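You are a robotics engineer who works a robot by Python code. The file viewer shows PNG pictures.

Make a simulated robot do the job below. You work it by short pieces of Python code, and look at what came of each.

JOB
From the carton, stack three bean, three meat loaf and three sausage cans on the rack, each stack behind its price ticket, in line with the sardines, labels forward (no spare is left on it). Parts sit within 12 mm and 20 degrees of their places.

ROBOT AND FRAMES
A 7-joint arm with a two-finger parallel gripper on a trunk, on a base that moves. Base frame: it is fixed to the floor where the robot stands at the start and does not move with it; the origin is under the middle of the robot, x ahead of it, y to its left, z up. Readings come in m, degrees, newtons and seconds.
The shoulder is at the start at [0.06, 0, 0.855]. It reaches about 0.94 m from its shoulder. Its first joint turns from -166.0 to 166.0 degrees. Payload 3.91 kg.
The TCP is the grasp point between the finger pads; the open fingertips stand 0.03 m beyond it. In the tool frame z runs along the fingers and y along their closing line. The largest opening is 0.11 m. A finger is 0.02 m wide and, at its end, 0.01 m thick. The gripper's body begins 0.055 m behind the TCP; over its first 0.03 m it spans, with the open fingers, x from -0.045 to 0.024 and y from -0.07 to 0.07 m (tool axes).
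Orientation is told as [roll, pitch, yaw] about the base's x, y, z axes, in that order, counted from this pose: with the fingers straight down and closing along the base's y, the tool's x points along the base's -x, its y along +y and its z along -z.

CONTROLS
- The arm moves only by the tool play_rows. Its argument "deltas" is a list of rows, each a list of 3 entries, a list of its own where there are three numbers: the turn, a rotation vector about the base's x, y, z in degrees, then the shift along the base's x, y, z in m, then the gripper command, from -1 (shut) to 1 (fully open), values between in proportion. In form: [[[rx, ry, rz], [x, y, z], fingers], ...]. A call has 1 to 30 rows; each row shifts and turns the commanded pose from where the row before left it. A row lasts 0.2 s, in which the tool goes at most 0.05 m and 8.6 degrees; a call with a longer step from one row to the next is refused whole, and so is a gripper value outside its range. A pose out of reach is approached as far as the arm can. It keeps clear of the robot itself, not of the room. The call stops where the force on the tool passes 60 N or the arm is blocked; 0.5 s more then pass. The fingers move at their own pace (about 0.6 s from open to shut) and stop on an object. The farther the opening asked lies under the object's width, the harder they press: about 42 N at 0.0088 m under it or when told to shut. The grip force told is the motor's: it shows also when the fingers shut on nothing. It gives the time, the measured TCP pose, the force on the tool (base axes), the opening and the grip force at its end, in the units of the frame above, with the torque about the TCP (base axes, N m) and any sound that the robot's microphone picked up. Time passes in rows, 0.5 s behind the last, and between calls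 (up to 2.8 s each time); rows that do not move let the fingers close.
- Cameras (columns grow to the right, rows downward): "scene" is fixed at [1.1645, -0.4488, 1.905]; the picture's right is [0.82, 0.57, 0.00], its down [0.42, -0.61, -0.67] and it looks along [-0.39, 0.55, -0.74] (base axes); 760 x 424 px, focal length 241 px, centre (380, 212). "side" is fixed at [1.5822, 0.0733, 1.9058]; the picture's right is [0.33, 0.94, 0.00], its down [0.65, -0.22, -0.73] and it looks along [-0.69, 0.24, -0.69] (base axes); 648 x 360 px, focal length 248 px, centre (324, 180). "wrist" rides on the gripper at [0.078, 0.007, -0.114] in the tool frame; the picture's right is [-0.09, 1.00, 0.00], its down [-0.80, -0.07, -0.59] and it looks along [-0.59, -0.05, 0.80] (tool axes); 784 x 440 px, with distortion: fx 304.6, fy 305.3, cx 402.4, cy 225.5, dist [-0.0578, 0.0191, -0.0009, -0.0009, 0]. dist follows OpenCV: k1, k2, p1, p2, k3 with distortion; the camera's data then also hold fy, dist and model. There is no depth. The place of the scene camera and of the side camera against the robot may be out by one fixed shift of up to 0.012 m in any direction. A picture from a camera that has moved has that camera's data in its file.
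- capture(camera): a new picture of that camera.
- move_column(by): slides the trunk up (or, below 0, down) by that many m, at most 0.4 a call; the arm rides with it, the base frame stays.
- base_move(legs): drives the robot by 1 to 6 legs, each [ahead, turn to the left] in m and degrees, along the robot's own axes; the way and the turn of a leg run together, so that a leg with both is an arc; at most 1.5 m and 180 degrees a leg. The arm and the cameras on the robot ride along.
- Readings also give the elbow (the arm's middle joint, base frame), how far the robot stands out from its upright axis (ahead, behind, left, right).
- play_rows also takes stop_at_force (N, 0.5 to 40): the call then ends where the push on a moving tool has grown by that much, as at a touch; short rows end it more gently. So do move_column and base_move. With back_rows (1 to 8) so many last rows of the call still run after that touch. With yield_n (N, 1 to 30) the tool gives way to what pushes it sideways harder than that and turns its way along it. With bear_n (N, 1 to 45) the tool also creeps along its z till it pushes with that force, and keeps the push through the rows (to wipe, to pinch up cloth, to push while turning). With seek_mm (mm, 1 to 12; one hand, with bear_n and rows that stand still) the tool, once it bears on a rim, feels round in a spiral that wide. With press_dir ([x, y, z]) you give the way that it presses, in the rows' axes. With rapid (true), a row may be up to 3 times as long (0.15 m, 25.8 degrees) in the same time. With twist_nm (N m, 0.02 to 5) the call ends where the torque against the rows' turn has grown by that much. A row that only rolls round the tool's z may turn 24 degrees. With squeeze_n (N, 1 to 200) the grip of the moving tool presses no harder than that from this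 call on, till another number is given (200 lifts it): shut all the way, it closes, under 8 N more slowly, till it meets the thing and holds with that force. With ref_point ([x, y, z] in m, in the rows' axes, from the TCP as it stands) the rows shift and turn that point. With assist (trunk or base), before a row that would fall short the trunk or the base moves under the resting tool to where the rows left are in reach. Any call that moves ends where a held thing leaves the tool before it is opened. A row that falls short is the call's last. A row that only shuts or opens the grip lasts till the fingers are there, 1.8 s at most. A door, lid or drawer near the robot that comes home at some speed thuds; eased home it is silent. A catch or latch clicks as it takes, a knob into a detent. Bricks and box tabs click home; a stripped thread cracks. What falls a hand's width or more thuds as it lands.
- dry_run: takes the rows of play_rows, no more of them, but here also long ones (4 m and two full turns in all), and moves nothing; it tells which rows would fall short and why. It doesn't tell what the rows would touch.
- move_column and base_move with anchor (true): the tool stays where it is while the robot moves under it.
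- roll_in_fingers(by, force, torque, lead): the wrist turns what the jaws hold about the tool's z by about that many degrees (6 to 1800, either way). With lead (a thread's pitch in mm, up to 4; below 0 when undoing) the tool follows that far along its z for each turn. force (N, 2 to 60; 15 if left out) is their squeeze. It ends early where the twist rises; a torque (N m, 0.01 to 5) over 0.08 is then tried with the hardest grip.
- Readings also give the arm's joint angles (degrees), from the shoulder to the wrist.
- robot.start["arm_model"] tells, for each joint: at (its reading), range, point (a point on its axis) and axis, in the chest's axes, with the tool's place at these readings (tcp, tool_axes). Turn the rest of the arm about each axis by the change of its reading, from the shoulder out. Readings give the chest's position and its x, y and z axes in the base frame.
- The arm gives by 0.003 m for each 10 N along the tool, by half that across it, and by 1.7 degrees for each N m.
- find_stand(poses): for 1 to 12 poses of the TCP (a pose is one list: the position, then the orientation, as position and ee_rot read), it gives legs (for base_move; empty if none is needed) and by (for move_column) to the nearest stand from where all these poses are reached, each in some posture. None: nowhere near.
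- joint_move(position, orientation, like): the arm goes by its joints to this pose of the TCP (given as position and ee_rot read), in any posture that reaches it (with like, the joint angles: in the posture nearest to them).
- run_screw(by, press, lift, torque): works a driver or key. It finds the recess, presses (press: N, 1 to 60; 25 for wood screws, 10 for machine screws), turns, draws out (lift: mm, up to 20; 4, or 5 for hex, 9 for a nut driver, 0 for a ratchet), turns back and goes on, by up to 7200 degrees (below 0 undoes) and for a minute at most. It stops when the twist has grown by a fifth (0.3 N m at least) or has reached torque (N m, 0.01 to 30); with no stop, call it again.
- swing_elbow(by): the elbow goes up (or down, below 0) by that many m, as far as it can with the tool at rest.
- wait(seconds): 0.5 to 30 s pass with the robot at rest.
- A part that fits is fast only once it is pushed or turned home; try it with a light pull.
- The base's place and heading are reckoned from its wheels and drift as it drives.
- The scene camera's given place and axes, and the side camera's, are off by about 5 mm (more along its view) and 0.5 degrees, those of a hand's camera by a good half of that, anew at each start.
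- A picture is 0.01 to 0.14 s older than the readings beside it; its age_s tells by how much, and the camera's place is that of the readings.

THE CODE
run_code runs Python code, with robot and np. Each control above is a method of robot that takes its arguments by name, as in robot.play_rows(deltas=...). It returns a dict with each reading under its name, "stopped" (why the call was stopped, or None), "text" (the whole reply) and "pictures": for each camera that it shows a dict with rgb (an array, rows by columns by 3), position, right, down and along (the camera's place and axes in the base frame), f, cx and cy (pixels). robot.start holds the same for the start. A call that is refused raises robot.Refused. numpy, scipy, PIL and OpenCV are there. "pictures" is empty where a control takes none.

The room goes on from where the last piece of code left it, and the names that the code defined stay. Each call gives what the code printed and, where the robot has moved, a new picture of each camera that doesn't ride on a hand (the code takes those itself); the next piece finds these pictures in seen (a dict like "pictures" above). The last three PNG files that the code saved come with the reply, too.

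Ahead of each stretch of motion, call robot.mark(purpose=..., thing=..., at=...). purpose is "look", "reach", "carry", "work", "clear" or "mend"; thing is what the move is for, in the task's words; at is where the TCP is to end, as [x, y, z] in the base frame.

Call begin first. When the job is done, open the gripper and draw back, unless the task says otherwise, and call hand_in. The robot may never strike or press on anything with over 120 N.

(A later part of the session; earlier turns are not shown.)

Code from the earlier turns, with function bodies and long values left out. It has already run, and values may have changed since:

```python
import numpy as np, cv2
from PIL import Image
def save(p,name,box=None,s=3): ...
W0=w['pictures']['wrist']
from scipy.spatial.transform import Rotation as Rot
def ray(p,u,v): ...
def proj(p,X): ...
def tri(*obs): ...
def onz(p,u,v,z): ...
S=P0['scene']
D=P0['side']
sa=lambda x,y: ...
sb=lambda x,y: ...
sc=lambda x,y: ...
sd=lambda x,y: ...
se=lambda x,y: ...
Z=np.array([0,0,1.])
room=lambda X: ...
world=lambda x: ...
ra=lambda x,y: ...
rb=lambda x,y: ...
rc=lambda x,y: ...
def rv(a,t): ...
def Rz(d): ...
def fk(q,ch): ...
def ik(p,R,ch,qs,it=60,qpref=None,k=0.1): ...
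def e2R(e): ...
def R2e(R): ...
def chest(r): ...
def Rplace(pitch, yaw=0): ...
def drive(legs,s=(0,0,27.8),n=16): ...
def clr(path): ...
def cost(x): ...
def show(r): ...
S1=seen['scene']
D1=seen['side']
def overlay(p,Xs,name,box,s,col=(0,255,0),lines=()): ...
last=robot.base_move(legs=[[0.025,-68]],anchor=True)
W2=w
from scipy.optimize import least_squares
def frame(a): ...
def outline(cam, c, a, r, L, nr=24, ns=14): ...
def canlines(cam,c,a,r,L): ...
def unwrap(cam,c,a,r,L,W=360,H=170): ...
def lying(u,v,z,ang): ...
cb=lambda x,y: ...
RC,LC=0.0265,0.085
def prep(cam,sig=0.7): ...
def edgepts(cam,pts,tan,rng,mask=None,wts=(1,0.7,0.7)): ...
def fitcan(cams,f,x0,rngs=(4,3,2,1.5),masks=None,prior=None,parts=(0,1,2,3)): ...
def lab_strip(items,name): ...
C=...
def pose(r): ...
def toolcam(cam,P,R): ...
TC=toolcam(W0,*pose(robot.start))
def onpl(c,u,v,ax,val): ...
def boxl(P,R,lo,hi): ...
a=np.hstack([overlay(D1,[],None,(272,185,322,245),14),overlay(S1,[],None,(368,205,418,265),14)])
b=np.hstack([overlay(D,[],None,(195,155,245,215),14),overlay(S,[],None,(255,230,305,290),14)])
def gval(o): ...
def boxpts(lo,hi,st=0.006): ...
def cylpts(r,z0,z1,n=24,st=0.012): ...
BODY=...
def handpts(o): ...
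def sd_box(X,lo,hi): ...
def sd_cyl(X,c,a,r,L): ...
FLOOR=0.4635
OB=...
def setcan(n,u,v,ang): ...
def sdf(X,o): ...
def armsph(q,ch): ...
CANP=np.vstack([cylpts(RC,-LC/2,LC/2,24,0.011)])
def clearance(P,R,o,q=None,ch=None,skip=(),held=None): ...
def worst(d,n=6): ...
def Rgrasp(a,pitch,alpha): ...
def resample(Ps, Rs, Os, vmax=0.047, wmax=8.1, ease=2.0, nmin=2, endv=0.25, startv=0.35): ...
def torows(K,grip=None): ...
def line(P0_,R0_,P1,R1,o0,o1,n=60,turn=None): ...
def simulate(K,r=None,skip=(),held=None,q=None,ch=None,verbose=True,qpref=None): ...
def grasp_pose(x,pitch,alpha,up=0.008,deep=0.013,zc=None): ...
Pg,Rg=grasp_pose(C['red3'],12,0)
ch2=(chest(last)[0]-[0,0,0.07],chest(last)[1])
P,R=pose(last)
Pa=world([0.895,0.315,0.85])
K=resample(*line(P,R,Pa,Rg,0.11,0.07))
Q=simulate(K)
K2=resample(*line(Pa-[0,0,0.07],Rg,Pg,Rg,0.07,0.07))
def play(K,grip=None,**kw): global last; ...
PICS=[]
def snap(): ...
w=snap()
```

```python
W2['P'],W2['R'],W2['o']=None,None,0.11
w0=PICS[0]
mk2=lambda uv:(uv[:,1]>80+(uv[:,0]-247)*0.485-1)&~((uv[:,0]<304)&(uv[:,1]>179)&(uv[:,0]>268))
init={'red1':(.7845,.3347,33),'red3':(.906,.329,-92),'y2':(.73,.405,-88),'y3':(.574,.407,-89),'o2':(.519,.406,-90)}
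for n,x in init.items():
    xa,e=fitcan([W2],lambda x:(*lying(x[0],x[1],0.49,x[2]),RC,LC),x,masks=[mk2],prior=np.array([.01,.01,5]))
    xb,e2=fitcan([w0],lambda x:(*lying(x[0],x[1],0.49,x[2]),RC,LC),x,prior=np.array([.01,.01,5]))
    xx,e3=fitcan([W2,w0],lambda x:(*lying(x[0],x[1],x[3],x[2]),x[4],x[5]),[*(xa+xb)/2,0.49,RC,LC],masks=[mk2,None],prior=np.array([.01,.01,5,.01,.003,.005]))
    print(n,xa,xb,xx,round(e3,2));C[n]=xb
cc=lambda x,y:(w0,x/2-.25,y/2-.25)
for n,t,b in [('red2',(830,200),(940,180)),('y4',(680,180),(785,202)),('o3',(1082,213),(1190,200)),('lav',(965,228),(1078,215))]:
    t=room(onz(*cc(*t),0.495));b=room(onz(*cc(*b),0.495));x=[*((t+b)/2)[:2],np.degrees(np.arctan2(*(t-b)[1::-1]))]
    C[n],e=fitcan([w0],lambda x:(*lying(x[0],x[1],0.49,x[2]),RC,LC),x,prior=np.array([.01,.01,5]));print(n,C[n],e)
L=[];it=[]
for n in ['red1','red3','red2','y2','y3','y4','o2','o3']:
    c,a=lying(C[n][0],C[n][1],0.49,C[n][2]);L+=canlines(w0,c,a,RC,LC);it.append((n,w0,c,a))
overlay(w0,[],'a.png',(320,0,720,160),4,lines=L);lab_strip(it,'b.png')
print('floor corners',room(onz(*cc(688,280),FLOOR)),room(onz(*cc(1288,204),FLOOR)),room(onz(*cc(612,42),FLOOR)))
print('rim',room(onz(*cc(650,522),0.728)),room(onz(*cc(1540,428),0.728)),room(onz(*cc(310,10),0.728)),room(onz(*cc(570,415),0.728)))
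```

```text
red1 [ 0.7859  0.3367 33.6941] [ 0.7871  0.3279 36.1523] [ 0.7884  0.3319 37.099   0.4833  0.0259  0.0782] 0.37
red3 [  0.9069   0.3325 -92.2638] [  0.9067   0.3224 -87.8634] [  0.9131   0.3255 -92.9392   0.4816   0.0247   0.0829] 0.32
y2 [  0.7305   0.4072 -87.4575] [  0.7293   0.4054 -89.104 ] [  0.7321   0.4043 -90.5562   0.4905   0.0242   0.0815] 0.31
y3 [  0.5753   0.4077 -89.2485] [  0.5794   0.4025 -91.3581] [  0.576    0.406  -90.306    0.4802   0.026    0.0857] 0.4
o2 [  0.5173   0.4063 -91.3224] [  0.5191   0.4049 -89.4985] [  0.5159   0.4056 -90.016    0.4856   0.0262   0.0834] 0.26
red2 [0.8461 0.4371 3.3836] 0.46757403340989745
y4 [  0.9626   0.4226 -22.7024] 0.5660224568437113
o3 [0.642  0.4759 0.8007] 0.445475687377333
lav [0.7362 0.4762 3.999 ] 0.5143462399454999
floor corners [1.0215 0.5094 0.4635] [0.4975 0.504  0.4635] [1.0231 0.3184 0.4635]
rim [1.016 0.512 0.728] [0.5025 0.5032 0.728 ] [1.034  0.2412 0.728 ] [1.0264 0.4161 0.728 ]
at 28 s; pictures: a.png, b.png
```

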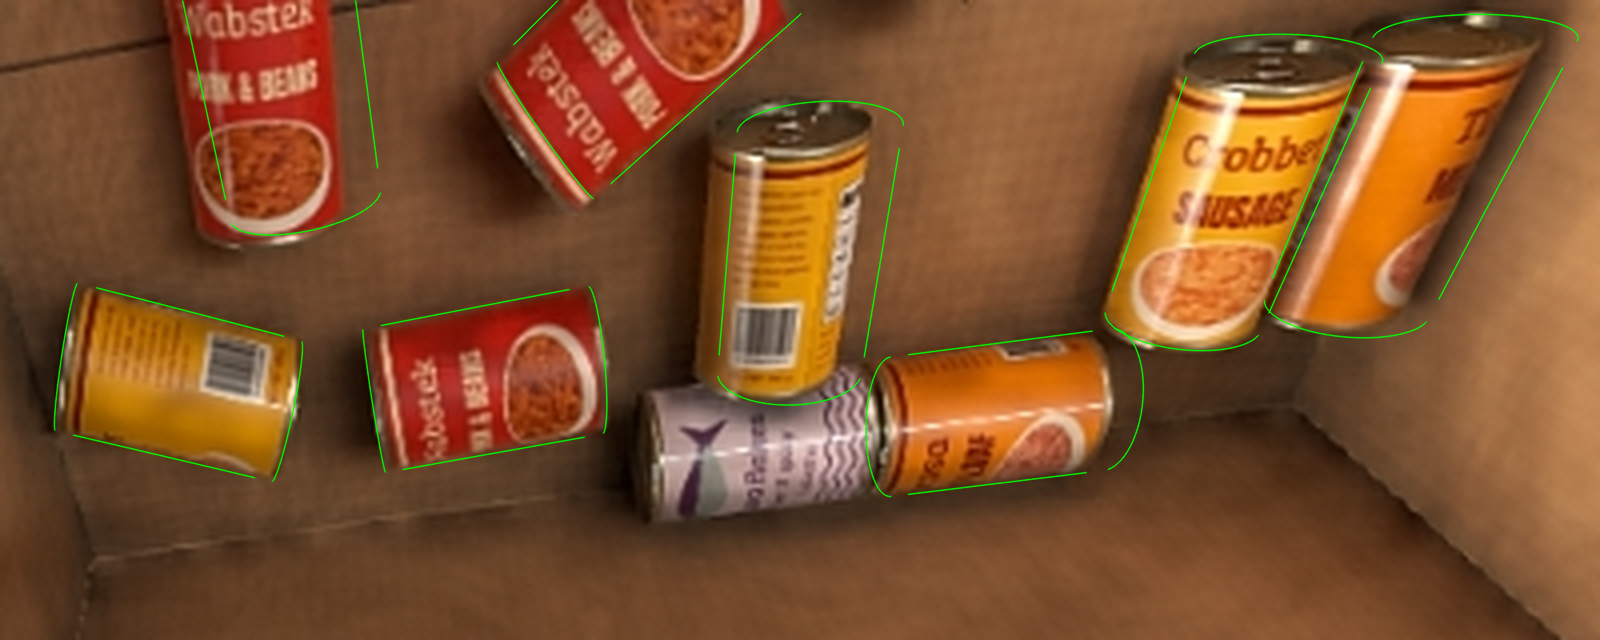

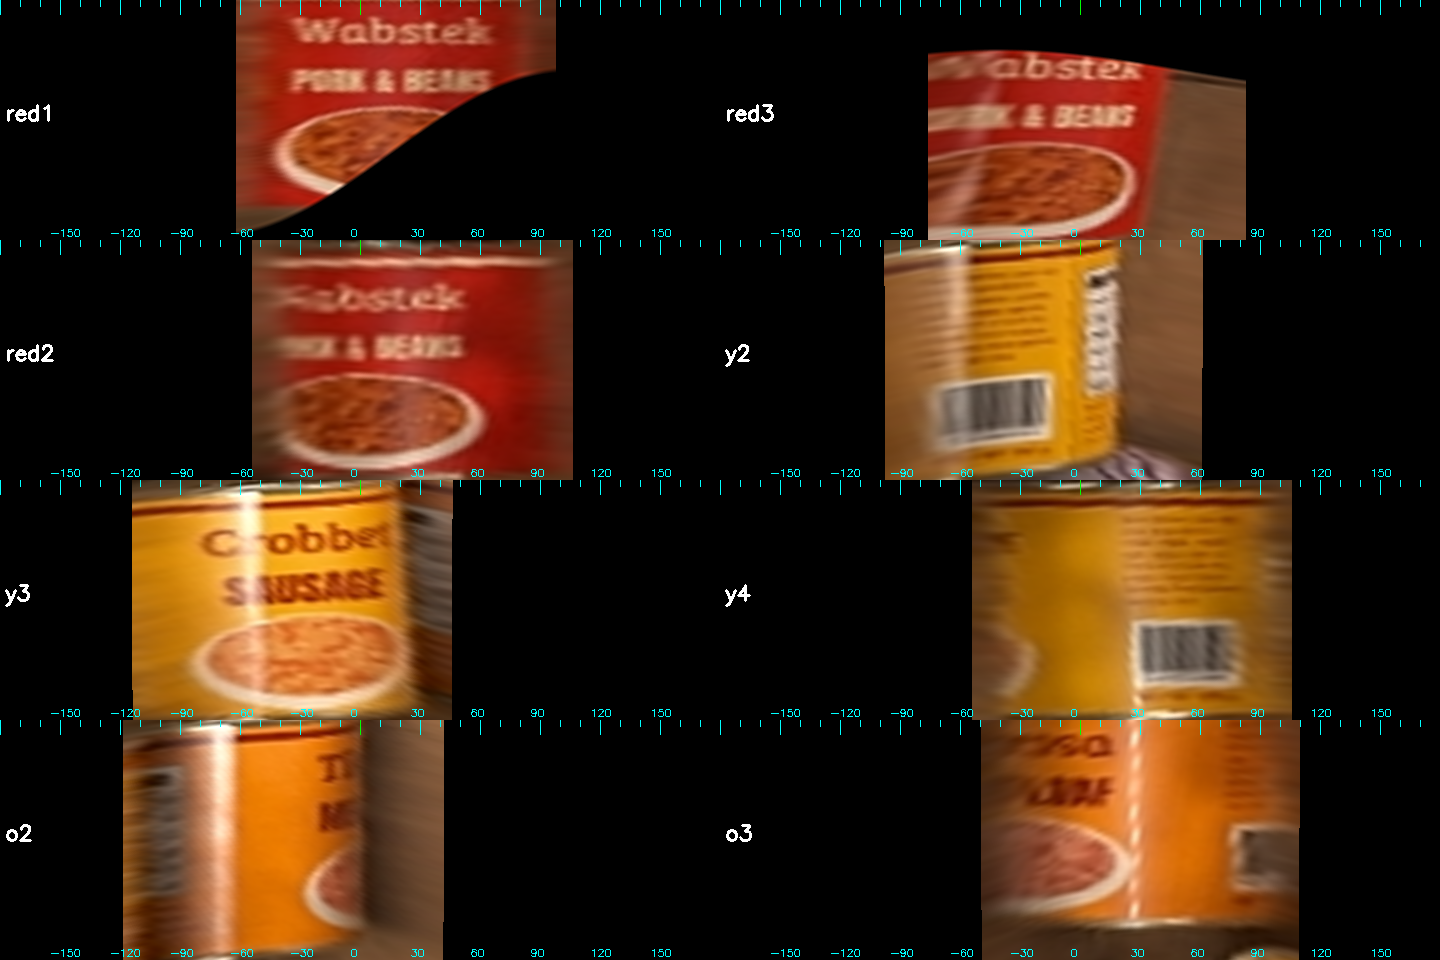

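```python
ZC=0.480
def clickcan(cam,t,b,z=None):
    z=z or ZC;t=room(onz(cam,*t,z));b=room(onz(cam,*b,z));return np.array([*((t+b)/2)[:2],np.degrees(np.arctan2(*(t-b)[1::-1]))])
ca=lambda x,y:(320+x/4-.375,y/4-.375)
ini0={'y2':clickcan(w0,ca(790,127),ca(765,372)),'y3':clickcan(w0,ca(1272,68),ca(1182,322)),'o2':clickcan(w0,ca(1450,42),ca(1335,305)),'red2':clickcan(w0,ca(378,398),ca(598,360)),'y4':clickcan(w0,ca(68,357),ca(290,410)),'o3':clickcan(w0,ca(885,422),ca(1102,402)),'lav':clickcan(w0,ca(645,455),ca(868,435)),
 'red3':np.array([.915,.326,-93]),'red1':np.array([.789,.332,36])}
L=[];it=[]
for n,x in ini0.items():
    xb,e2=fitcan([w0],lambda x:(*lying(x[0],x[1],ZC,x[2]),x[3],x[4]),[*x,RC,LC],prior=np.array([.01,.01,5,.003,.005]),rngs=(2.5,2,1.5,1.5))
    print(n,x,xb,round(e2,2));C[n]=xb[:3]
    c,a=lying(xb[0],xb[1],ZC,xb[2]);L+=canlines(w0,c,a,xb[3],xb[4]);it.append((n,w0,c,a))
overlay(w0,[],'a.png',(320,0,720,160),4,lines=L);lab_strip(it,'b.png')
L=[]
for n in ['red1','red3','y2','y3','o2','y1','o1']:
    x=C[n] if n not in('y1','o1') else {'y1':[.678,.280,-124],'o1':[.545,.276,28]}[n]
    xa,e=fitcan([W2],lambda x:(*lying(x[0],x[1],ZC,x[2]),RC,LC),x,masks=[mk2],prior=np.array([.01,.01,5]),rngs=(2.5,2,1.5,1.5));print('W2',n,xa,round(e,2))
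    if n in('y1','o1'):C[n]=xa
    L+=canlines(W2,*lying(xa[0],xa[1],ZC,xa[2]),RC,LC)
overlay(W2,[],'c.png',(250,80,540,290),5,lines=L);
```

```text
y2 [  0.7355   0.4086 -88.6656] [  0.7359   0.4068 -89.359    0.0261   0.0845] 0.21
y3 [  0.574    0.4087 -88.7574] [  0.5762   0.4066 -89.2434   0.0259   0.0852] 0.23
o2 [  0.5163   0.4088 -87.8408] [  0.5138   0.4077 -88.9589   0.0249   0.085 ] 0.3
red2 [0.8437 0.4411 2.6917] [0.8432 0.4414 4.0461 0.0258 0.0791] 0.3
y4 [  0.9629   0.4267 -22.2264] [  0.9642   0.4266 -22.7258   0.0256   0.0843] 0.38
o3 [ 0.6382  0.4805 -1.2563] [ 0.634   0.4816 -0.0836  0.0252  0.0861] 0.4
lav [ 0.7341  0.4832 -1.6162] [0.732  0.4825 0.4963 0.0259 0.082 ] 0.4
red3 [  0.915   0.326 -93.   ] [  0.9157   0.3248 -92.5809   0.0261   0.0849] 0.32
red1 [ 0.789  0.332 36.   ] [ 0.7883  0.333  36.4366  0.0258  0.085 ] 0.21
W2 red1 [ 0.7911  0.3314 36.2873] 0.44
W2 red3 [  0.9137   0.3259 -92.5895] 0.32
W2 y2 [  0.7341   0.4095 -88.639 ] 0.16
W2 y3 [  0.5742   0.4091 -88.4461] 0.17
W2 o2 [  0.5142   0.4059 -88.2972] 0.31
W2 y1 [   0.6799    0.2778 -124.3619] 0.31
W2 o1 [ 0.5467  0.274  26.8081] 0.48
at 28 s; pictures: a.png, b.png, c.png
```

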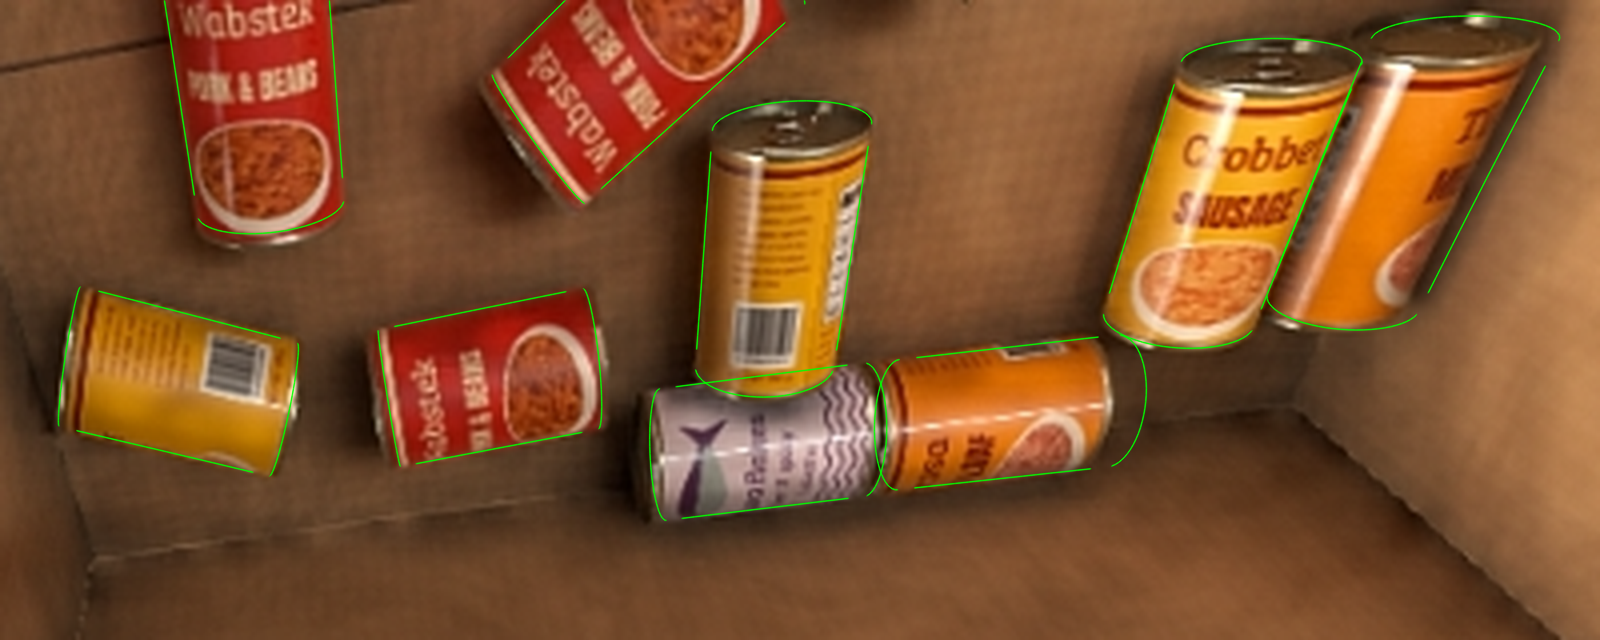

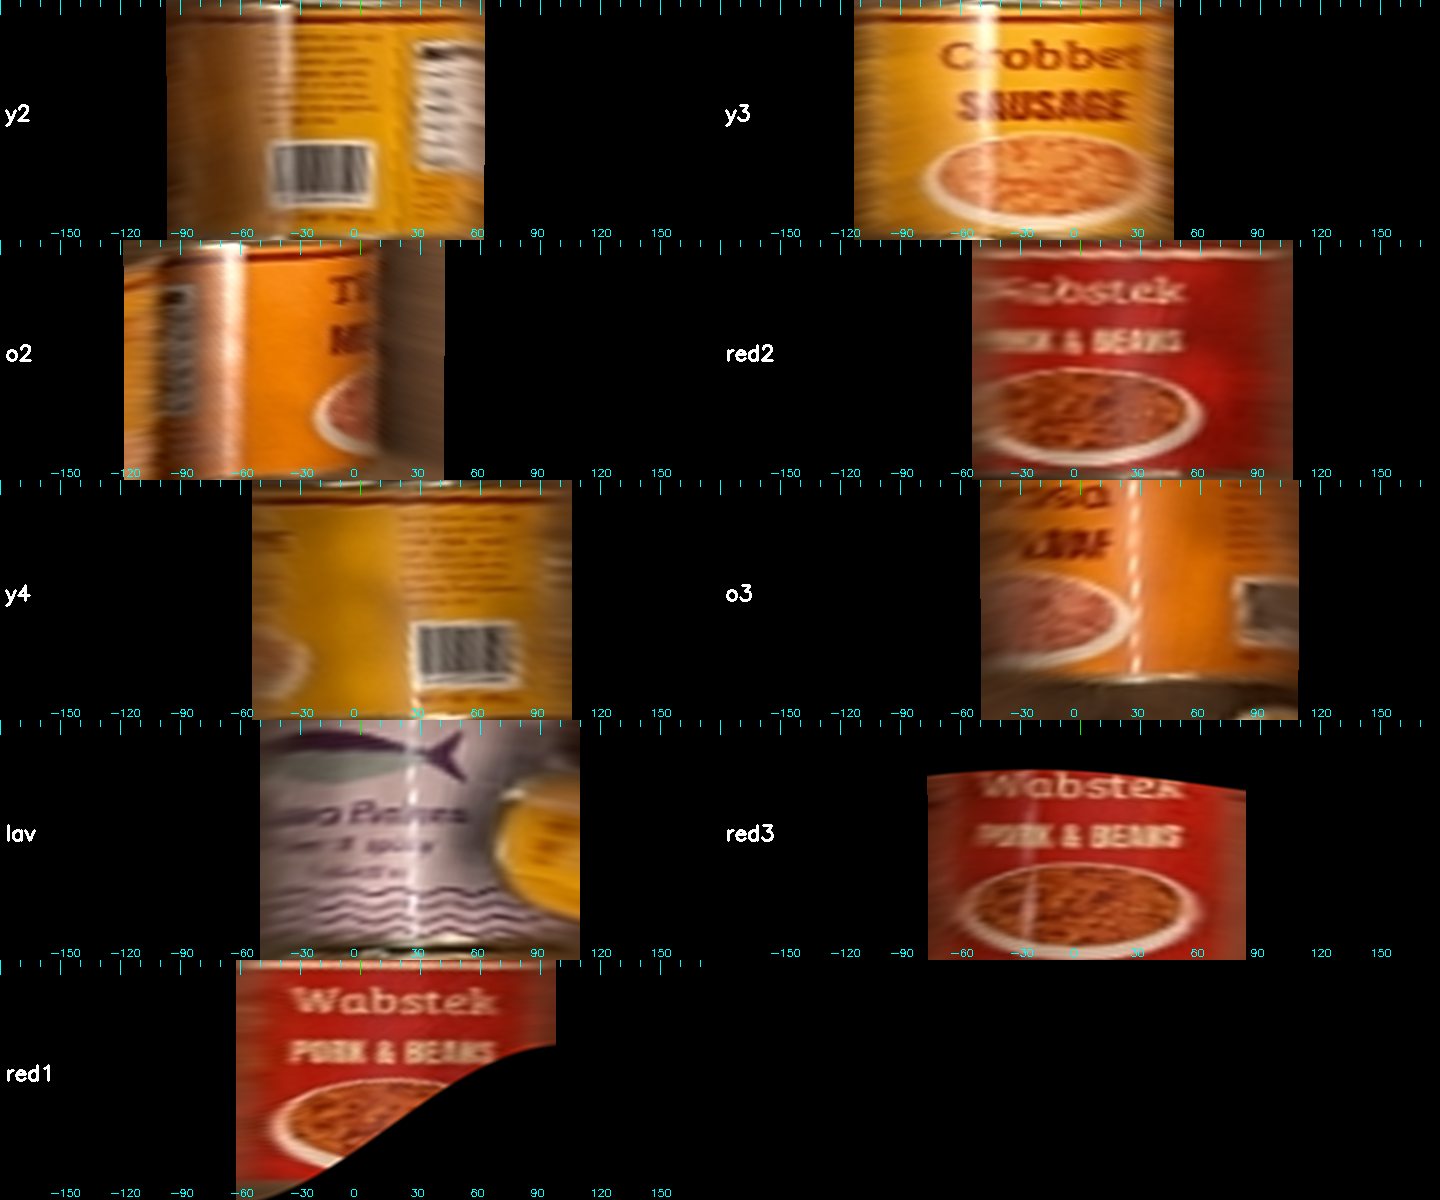

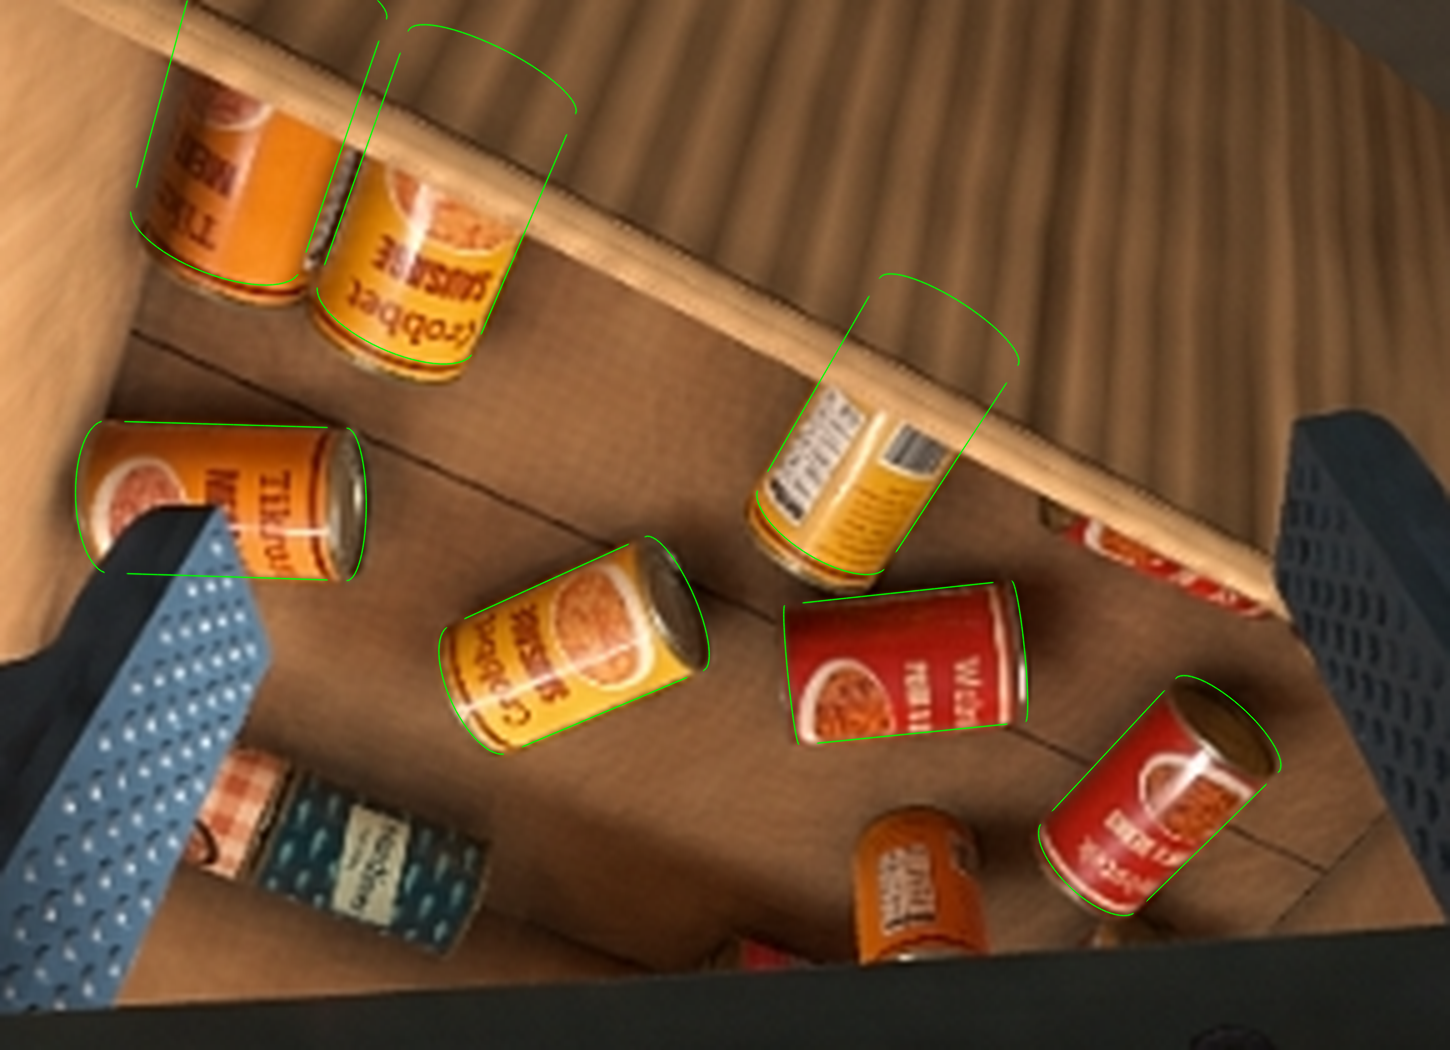

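```python
RC,LC=0.0262,0.086;FLOOR=ZC-RC
OB['floor']=('b',(0.43,0.09,0.3),(1.08,0.545,FLOOR))
OB['w-u']=('b',(0.40,0.11,0.45),(0.491,0.515,0.735));OB['w+u']=('b',(1.018,0.11,0.45),(1.08,0.515,0.735));OB['w+v']=('b',(0.48,0.505,0.45),(1.02,0.59,0.735))
C['o3']=np.array([.643,.481,0]);C['lav']=np.array([.733,.483,0]);C['o2']=np.array([.519,.405,-89]);C['red3']=np.array([.915,.326,-92.6])
for n,x in C.items():setcan(n,*x)
setcan('o5',0.975,0.21,-90);setcan('sard',.651,.139,0);setcan('chk',.56,.139,0);setcan('pink',.84,.142,0)
OB['oU']=('c',np.array([0.852,0.236,FLOOR+LC/2]),Z,RC,LC)
PHI={'red3':0,'red1':16,'red2':0,'y3':-18,'y1':36,'y2':-162,'y4':-88,'o1':0,'o2':40,'o3':-32}
Pg,Rg=grasp_pose(C['red3'],12,0)
Ppre=Pg-Rg[:,2]*0.075
P,R=pose(last);dz=0.08
ch2=(chest(last)[0]-[0,0,dz],chest(last)[1])
K=resample(*line(P-[0,0,dz],R,Ppre,Rg,0.07,0.07));Q=simulate(K,ch=ch2,skip=('red3',))
K2=resample(*line(Ppre,Rg,Pg,Rg,0.07,0.07));Q2=simulate(K2,q=np.radians(Q[-1]),ch=ch2,skip=('red3',))
robot.mark(purpose='reach',thing='bean can',at=Pg.tolist())
last=robot.move_column(by=-dz);show(last)
P,R=pose(last);K=resample(*line(P,R,Ppre,Rg,0.07,0.07));play(K)
w=snap()
x,e=fitcan([w],lambda x:(*lying(x[0],x[1],x[3],x[2]),RC,LC),[*C['red3'],ZC],prior=np.array([.01,.01,5,.01]),rngs=(6,4,2,1.5));print(x,e)
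overlay(w,[],'c.png',(0,0,784,440),2,lines=canlines(w,*lying(x[0],x[1],x[3],x[2]),RC,LC));
```

```text
rows 7 ik err 0.0 q end [ -47.   89.   53.   45.  -52.   73. -129.] max step [2. 5. 1. 4. 1. 2. 2.] 
   clear [('oU/fing', 36), ('w+u/rail', 42), ('w-v/cam', 48), ('w+u/arm', 50), ('o5/fing', 51), ('w+u/fing', 54), ('red1/fing', 60), ('w+u/j7', 62)]
rows 4 ik err 0.0 q end [ -49.   96.   52.   41.  -53.   68. -130.] max step [1. 2. 1. 2. 1. 2. 0.] 
   clear [('floor/fing', 7), ('oU/rail', 21), ('w+v/arm', 26), ('red1/fing', 32), ('oU/fing', 36), ('w+u/rail', 41), ('oU/cam', 41), ('w+u/arm', 42)]
t 29.6 stopped None room pos [0.8953 0.3163 0.7707] rot [-0.1, -11.8, 59.7] F [0.3, 0.3, -0.6] open 0.0701 0.1
  q [-38.3, 69.3, 61.1, 61.3, -47.0, 83.1, -122.9] elbow [0.6233 0.4907 1.0285] base [0.9496, 0.5164, -151.6] chest [0.5963 0.898  0.9141]
t 31.6 stopped None room pos [0.9135 0.299  0.5643] rot [0.1, -12.0, 59.8] F [-0.2, -0.7, 0.6] open 0.0701 0.1
  q [-46.8, 88.4, 53.2, 45.6, -51.1, 73.4, -129.4] elbow [0.6779 0.4837 0.8924] base [0.9496, 0.5164, -151.6] chest [0.5949 0.9011 0.9037]
  > joints allow a turn about the tool's z of: [320.0, -40.0]
  err mm [-0.3 -0.8 -1.8] deg 0.24
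pic 1
[  0.9151   0.3315 -94.1443   0.4757] 0.5236029905889711
at 32 s; pictures: scene, side, c.png
```

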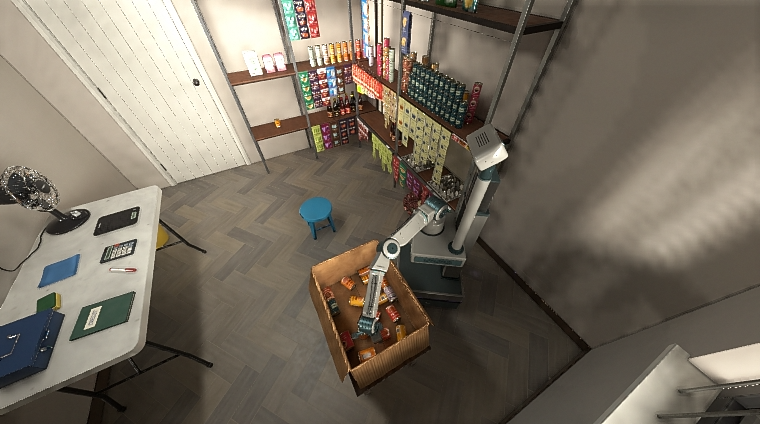

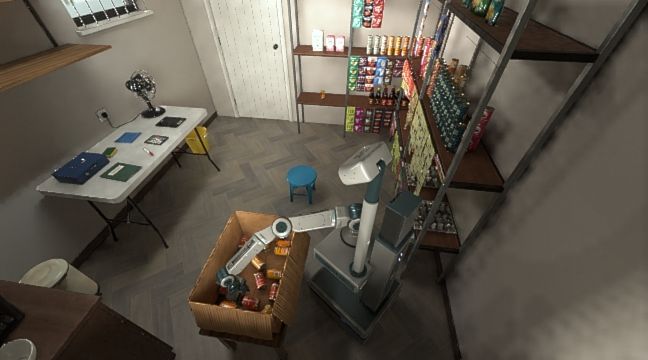

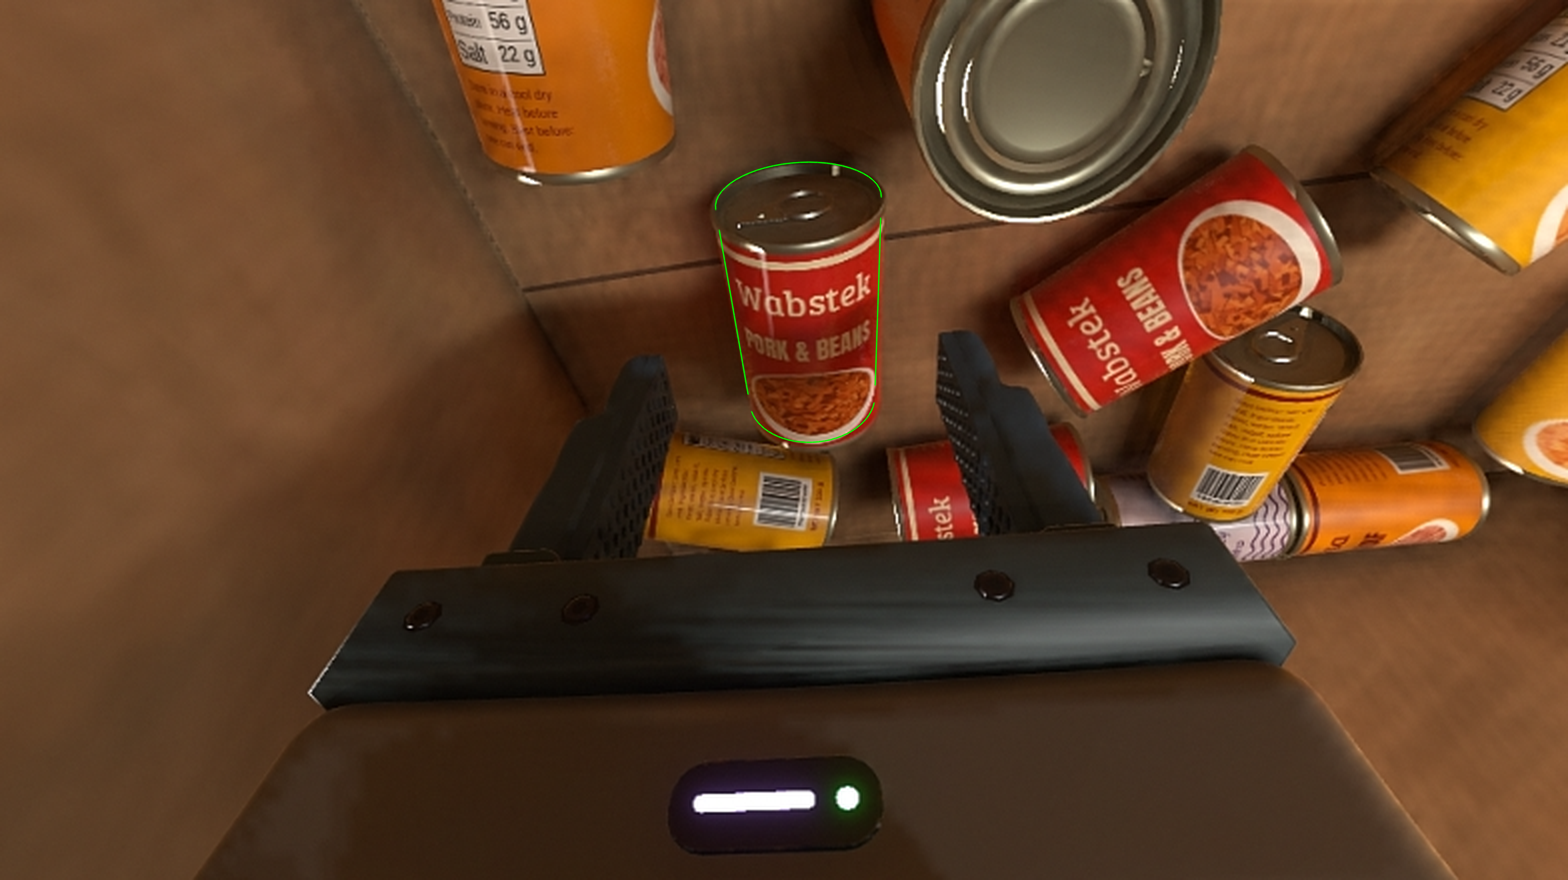

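```python
w1=PICS[1]
cams=[W2,w0,w1]
L=[];
x,e=fitcan([w1],lambda x:(*lying(x[0],x[1],x[3],x[2]),x[4],x[5]),[.915,.330,-93.5,ZC-0.002,RC,0.088],prior=np.array([.01,.01,5,.002,.002,.004]),rngs=(2,1.5,1.5));print(x,e)
L+=canlines(w1,*lying(x[0],x[1],x[3],x[2]),x[4],x[5])
x2,e=fitcan(cams,lambda x:(*lying(x[0],x[1],x[3],x[2]),x[4],x[5]),x,prior=np.array([.01,.01,5,.01,.002,.004]),rngs=(2,1.5,1.5));print(x2,e)
x3,e=fitcan(cams,lambda x:(*lying(x[0],x[1],x[3],x[2]),x[4],x[5]),[.789,.333,36,ZC,RC,.088],prior=np.array([.01,.01,5,.01,.002,.004]),rngs=(4,3,2,1.5,1.5));print(x3,e)
L+=canlines(w1,*lying(x3[0],x3[1],x3[3],x3[2]),x3[4],x3[5])
overlay(w1,[],'c.png',(340,50,700,270),4.4,lines=L);
save(w1,'b.png',(340,70,460,235),7)
```

```text
[  0.9148   0.3299 -93.5839   0.4779   0.0268   0.0835] 0.4678715303584826
[  0.9148   0.329  -93.4919   0.4789   0.0265   0.0821] 0.423223036277416
[ 0.7895  0.333  37.2966  0.4842  0.0259  0.0823] 0.46050946671695775
at 32 s; pictures: c.png, b.png
```

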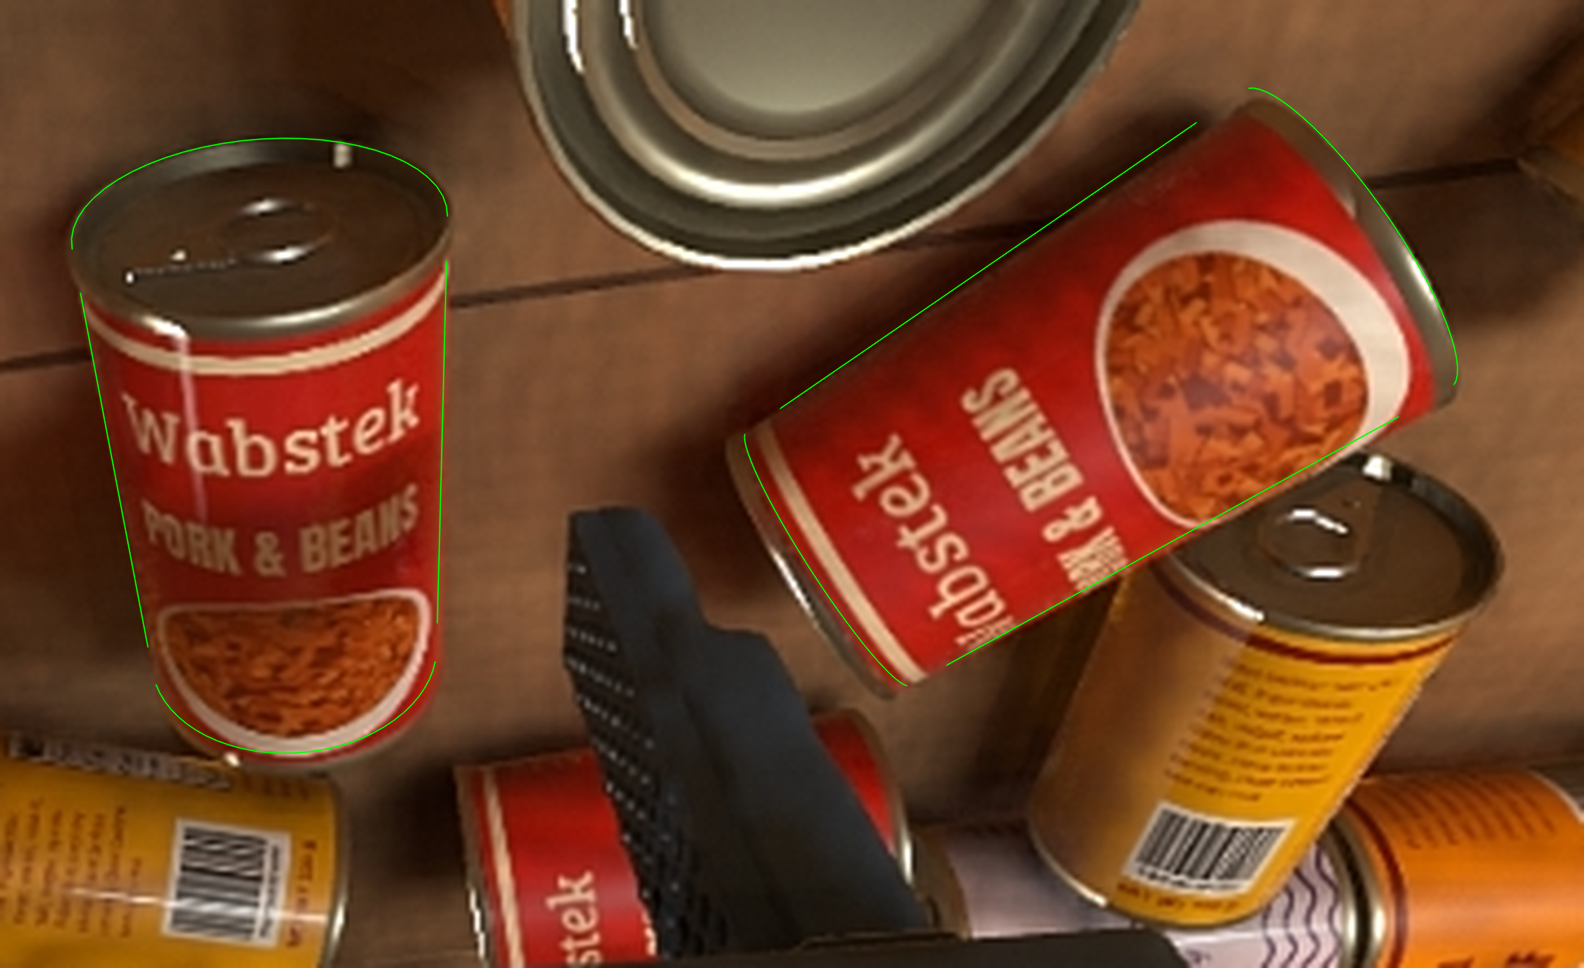

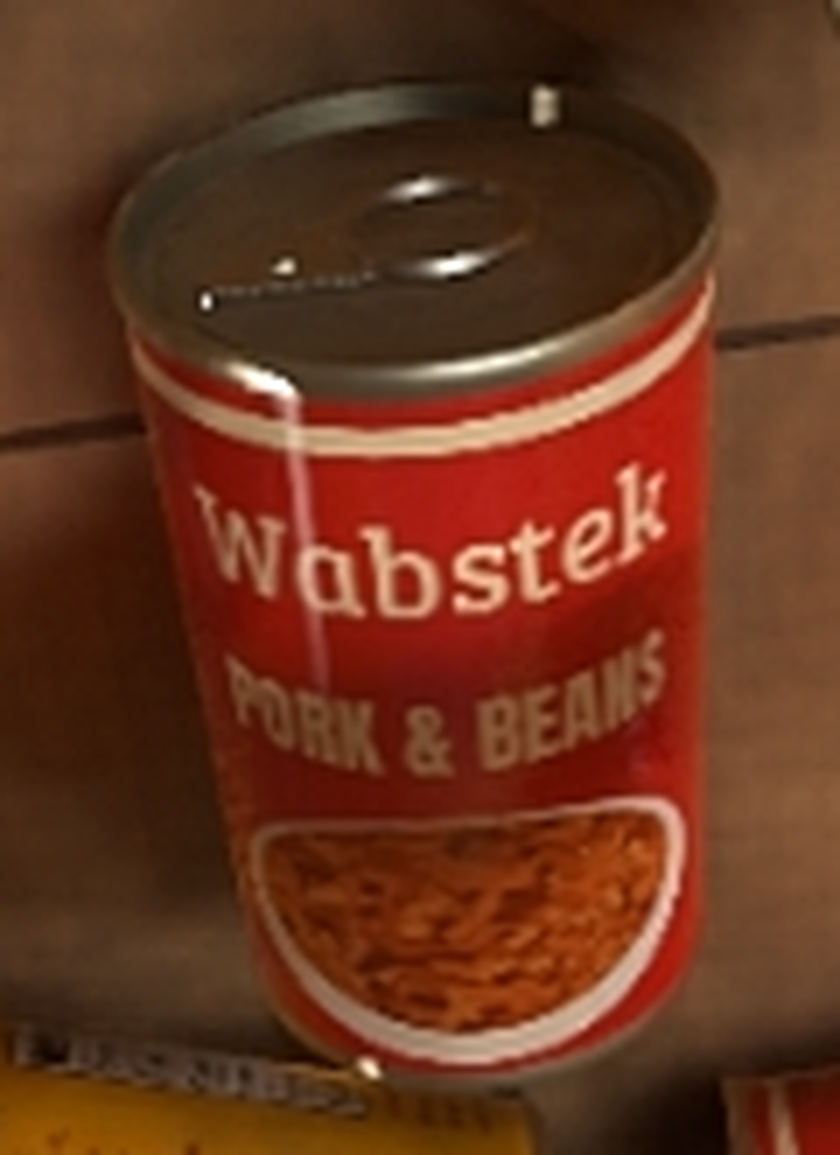

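```python
def circ(c,a,r,n=240):
    a,e1,e2=frame(a);t=np.linspace(0,2*np.pi,n);return c+r*(np.outer(np.cos(t),e1)+np.outer(np.sin(t),e2))
def pdist(uv,curve):
    A=curve[:-1];B=curve[1:]-A;out=[]
    for p in uv:
        t=np.clip(((p-A)*B).sum(1)/((B*B).sum(1)+1e-12),0,1);d=p-A-t[:,None]*B;i=(d*d).sum(1).argmin()
        out.append(np.linalg.norm(d[i])*np.sign(B[i,0]*d[i,1]-B[i,1]*d[i,0]))
    return np.array(out)
def clickres(cam,c,a,r,L,top=(),bot=(),side=()):
    R=[]
    if len(top):R.append(pdist(np.array(top),proj(cam,circ(c+a*L/2,a,r))))
    if len(bot):R.append(pdist(np.array(bot),proj(cam,circ(c-a*L/2,a,r))))
    if len(side):
        o=outline(cam,c,a,r-0.0005,L*1.2);d=np.stack([pdist(np.array(side),proj(cam,o[k][0])) for k in (0,1)]);R.append(d[np.abs(d).argmin(0),np.arange(d.shape[1])])
    return np.concatenate(R)
def zoomc(x0,y0,s): return lambda pts:[(x0+(x+.5)/s-.5,y0+(y+.5)/s-.5) for x,y in pts]
zb=zoomc(340,70,7);zc=zoomc(340,50,4.4)
k3=dict(top=zb([(108,255),(150,170),(270,108),(440,80),(620,103),(700,155),(720,205)]),bot=zb([(300,1050),(450,1092),(600,1058),(680,992)]),side=zb([(148,430),(205,700),(248,920),(715,350),(710,650),(704,900)]))
k1=dict(top=zc([(728,455),(765,545),(820,630),(880,695)]),bot=zc([(1275,95),(1345,150),(1420,255),(1455,345)]),side=zc([(800,398),(1000,268),(1200,135),(960,662),(1200,532),(1400,428)]))
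for r in (0.026,0.0265,0.027):
  for k,x0 in ((k3,[.915,.33,-93,ZC,.088]),(k1,[.789,.333,36,ZC,.088])):
    s=least_squares(lambda x:clickres(w1,*lying(x[0],x[1],x[3],x[2]),r,x[4],**k),x0,x_scale=[.001,.001,1,.001,.001]);print(r,s.x,np.sqrt(np.mean(s.fun**2)).round(2))
```

```text
0.026 [  0.9138   0.3253 -93.1387   0.4879   0.0834] 0.35
0.026 [ 0.7918  0.3336 35.1027  0.4865  0.086 ] 0.5
0.0265 [  0.914    0.3278 -93.1391   0.4845   0.0851] 0.35
0.0265 [ 0.7896  0.3363 35.1064  0.4831  0.0876] 0.5
0.027 [  0.9142   0.3303 -93.1394   0.4811   0.0867] 0.35
0.027 [ 0.7874  0.3386 35.8601  0.4799  0.0888] 0.43
at 32 s; pictures: none, as the robot has not moved
```

```python
RC,LC=0.027,0.088;ZC=0.4805;FLOOR=ZC-RC
OB['floor']=('b',(0.43,0.09,0.3),(1.08,0.545,FLOOR))
C['red3']=np.array([.9142,.330,-93.1]);C['red1']=np.array([.788,.337,35.8])
for n,x in C.items():setcan(n,*x)
Pg,Rg=grasp_pose(C['red3'],12,0,up=0.008,deep=0.013)
P,R=pose(last);K=resample(*line(P,R,Pg,Rg,0.07,0.07),vmax=0.03);simulate(K,skip=('red3',))
play(K)
last=robot.play_rows(deltas=[[[0,0,0],[0,0,0],-1]]);show(last)
w=snap()
c,a=lying(*C['red3'][:2],ZC,C['red3'][2])
overlay(w,[],'c.png',(0,0,784,440),2,lines=canlines(w,c,a,RC,LC));
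```

```text
rows 5 ik err 0.0 q end [ -48.   94.   51.   44.  -53.   68. -129.] max step [0. 2. 1. 0. 1. 2. 0.] 
   clear [('floor/fing', 8), ('oU/rail', 25), ('w+v/arm', 28), ('red1/fing', 30), ('oU/fing', 35), ('oU/cam', 41), ('w+u/rail', 42), ('w+u/arm', 44)]
t 33.2 stopped None room pos [0.9131 0.3198 0.4942] rot [0.2, -12.1, 58.7] F [0.1, -0.3, -0.4] open 0.0701 0.0
  q [-47.8, 93.9, 50.6, 45.4, -51.9, 67.3, -128.1] elbow [0.6832 0.4901 0.8517] base [0.9496, 0.5164, -151.6] chest [0.5949 0.9011 0.9037]
  > joints allow a turn about the tool's z of: [320.0, -40.0]
  err mm [-0.5  0.5  1. ] deg 0.42
t 34.9 stopped None room pos [0.9143 0.3205 0.4954] rot [0.2, -12.2, 58.7] F [-0.2, 1.2, -1.2] open 0.0515 42.0
  q [-47.7, 93.7, 50.5, 45.6, -51.8, 67.3, -128.0] elbow [0.6794 0.4887 0.8541] base [0.9496, 0.5164, -151.6] chest [0.5949 0.9009 0.9037]
  > mean force: [-0.09, 0.07, -0.09]
  > joints allow a turn about the tool's z of: [330.0, -40.0]
pic 2
at 35 s; pictures: scene, side, c.png
```

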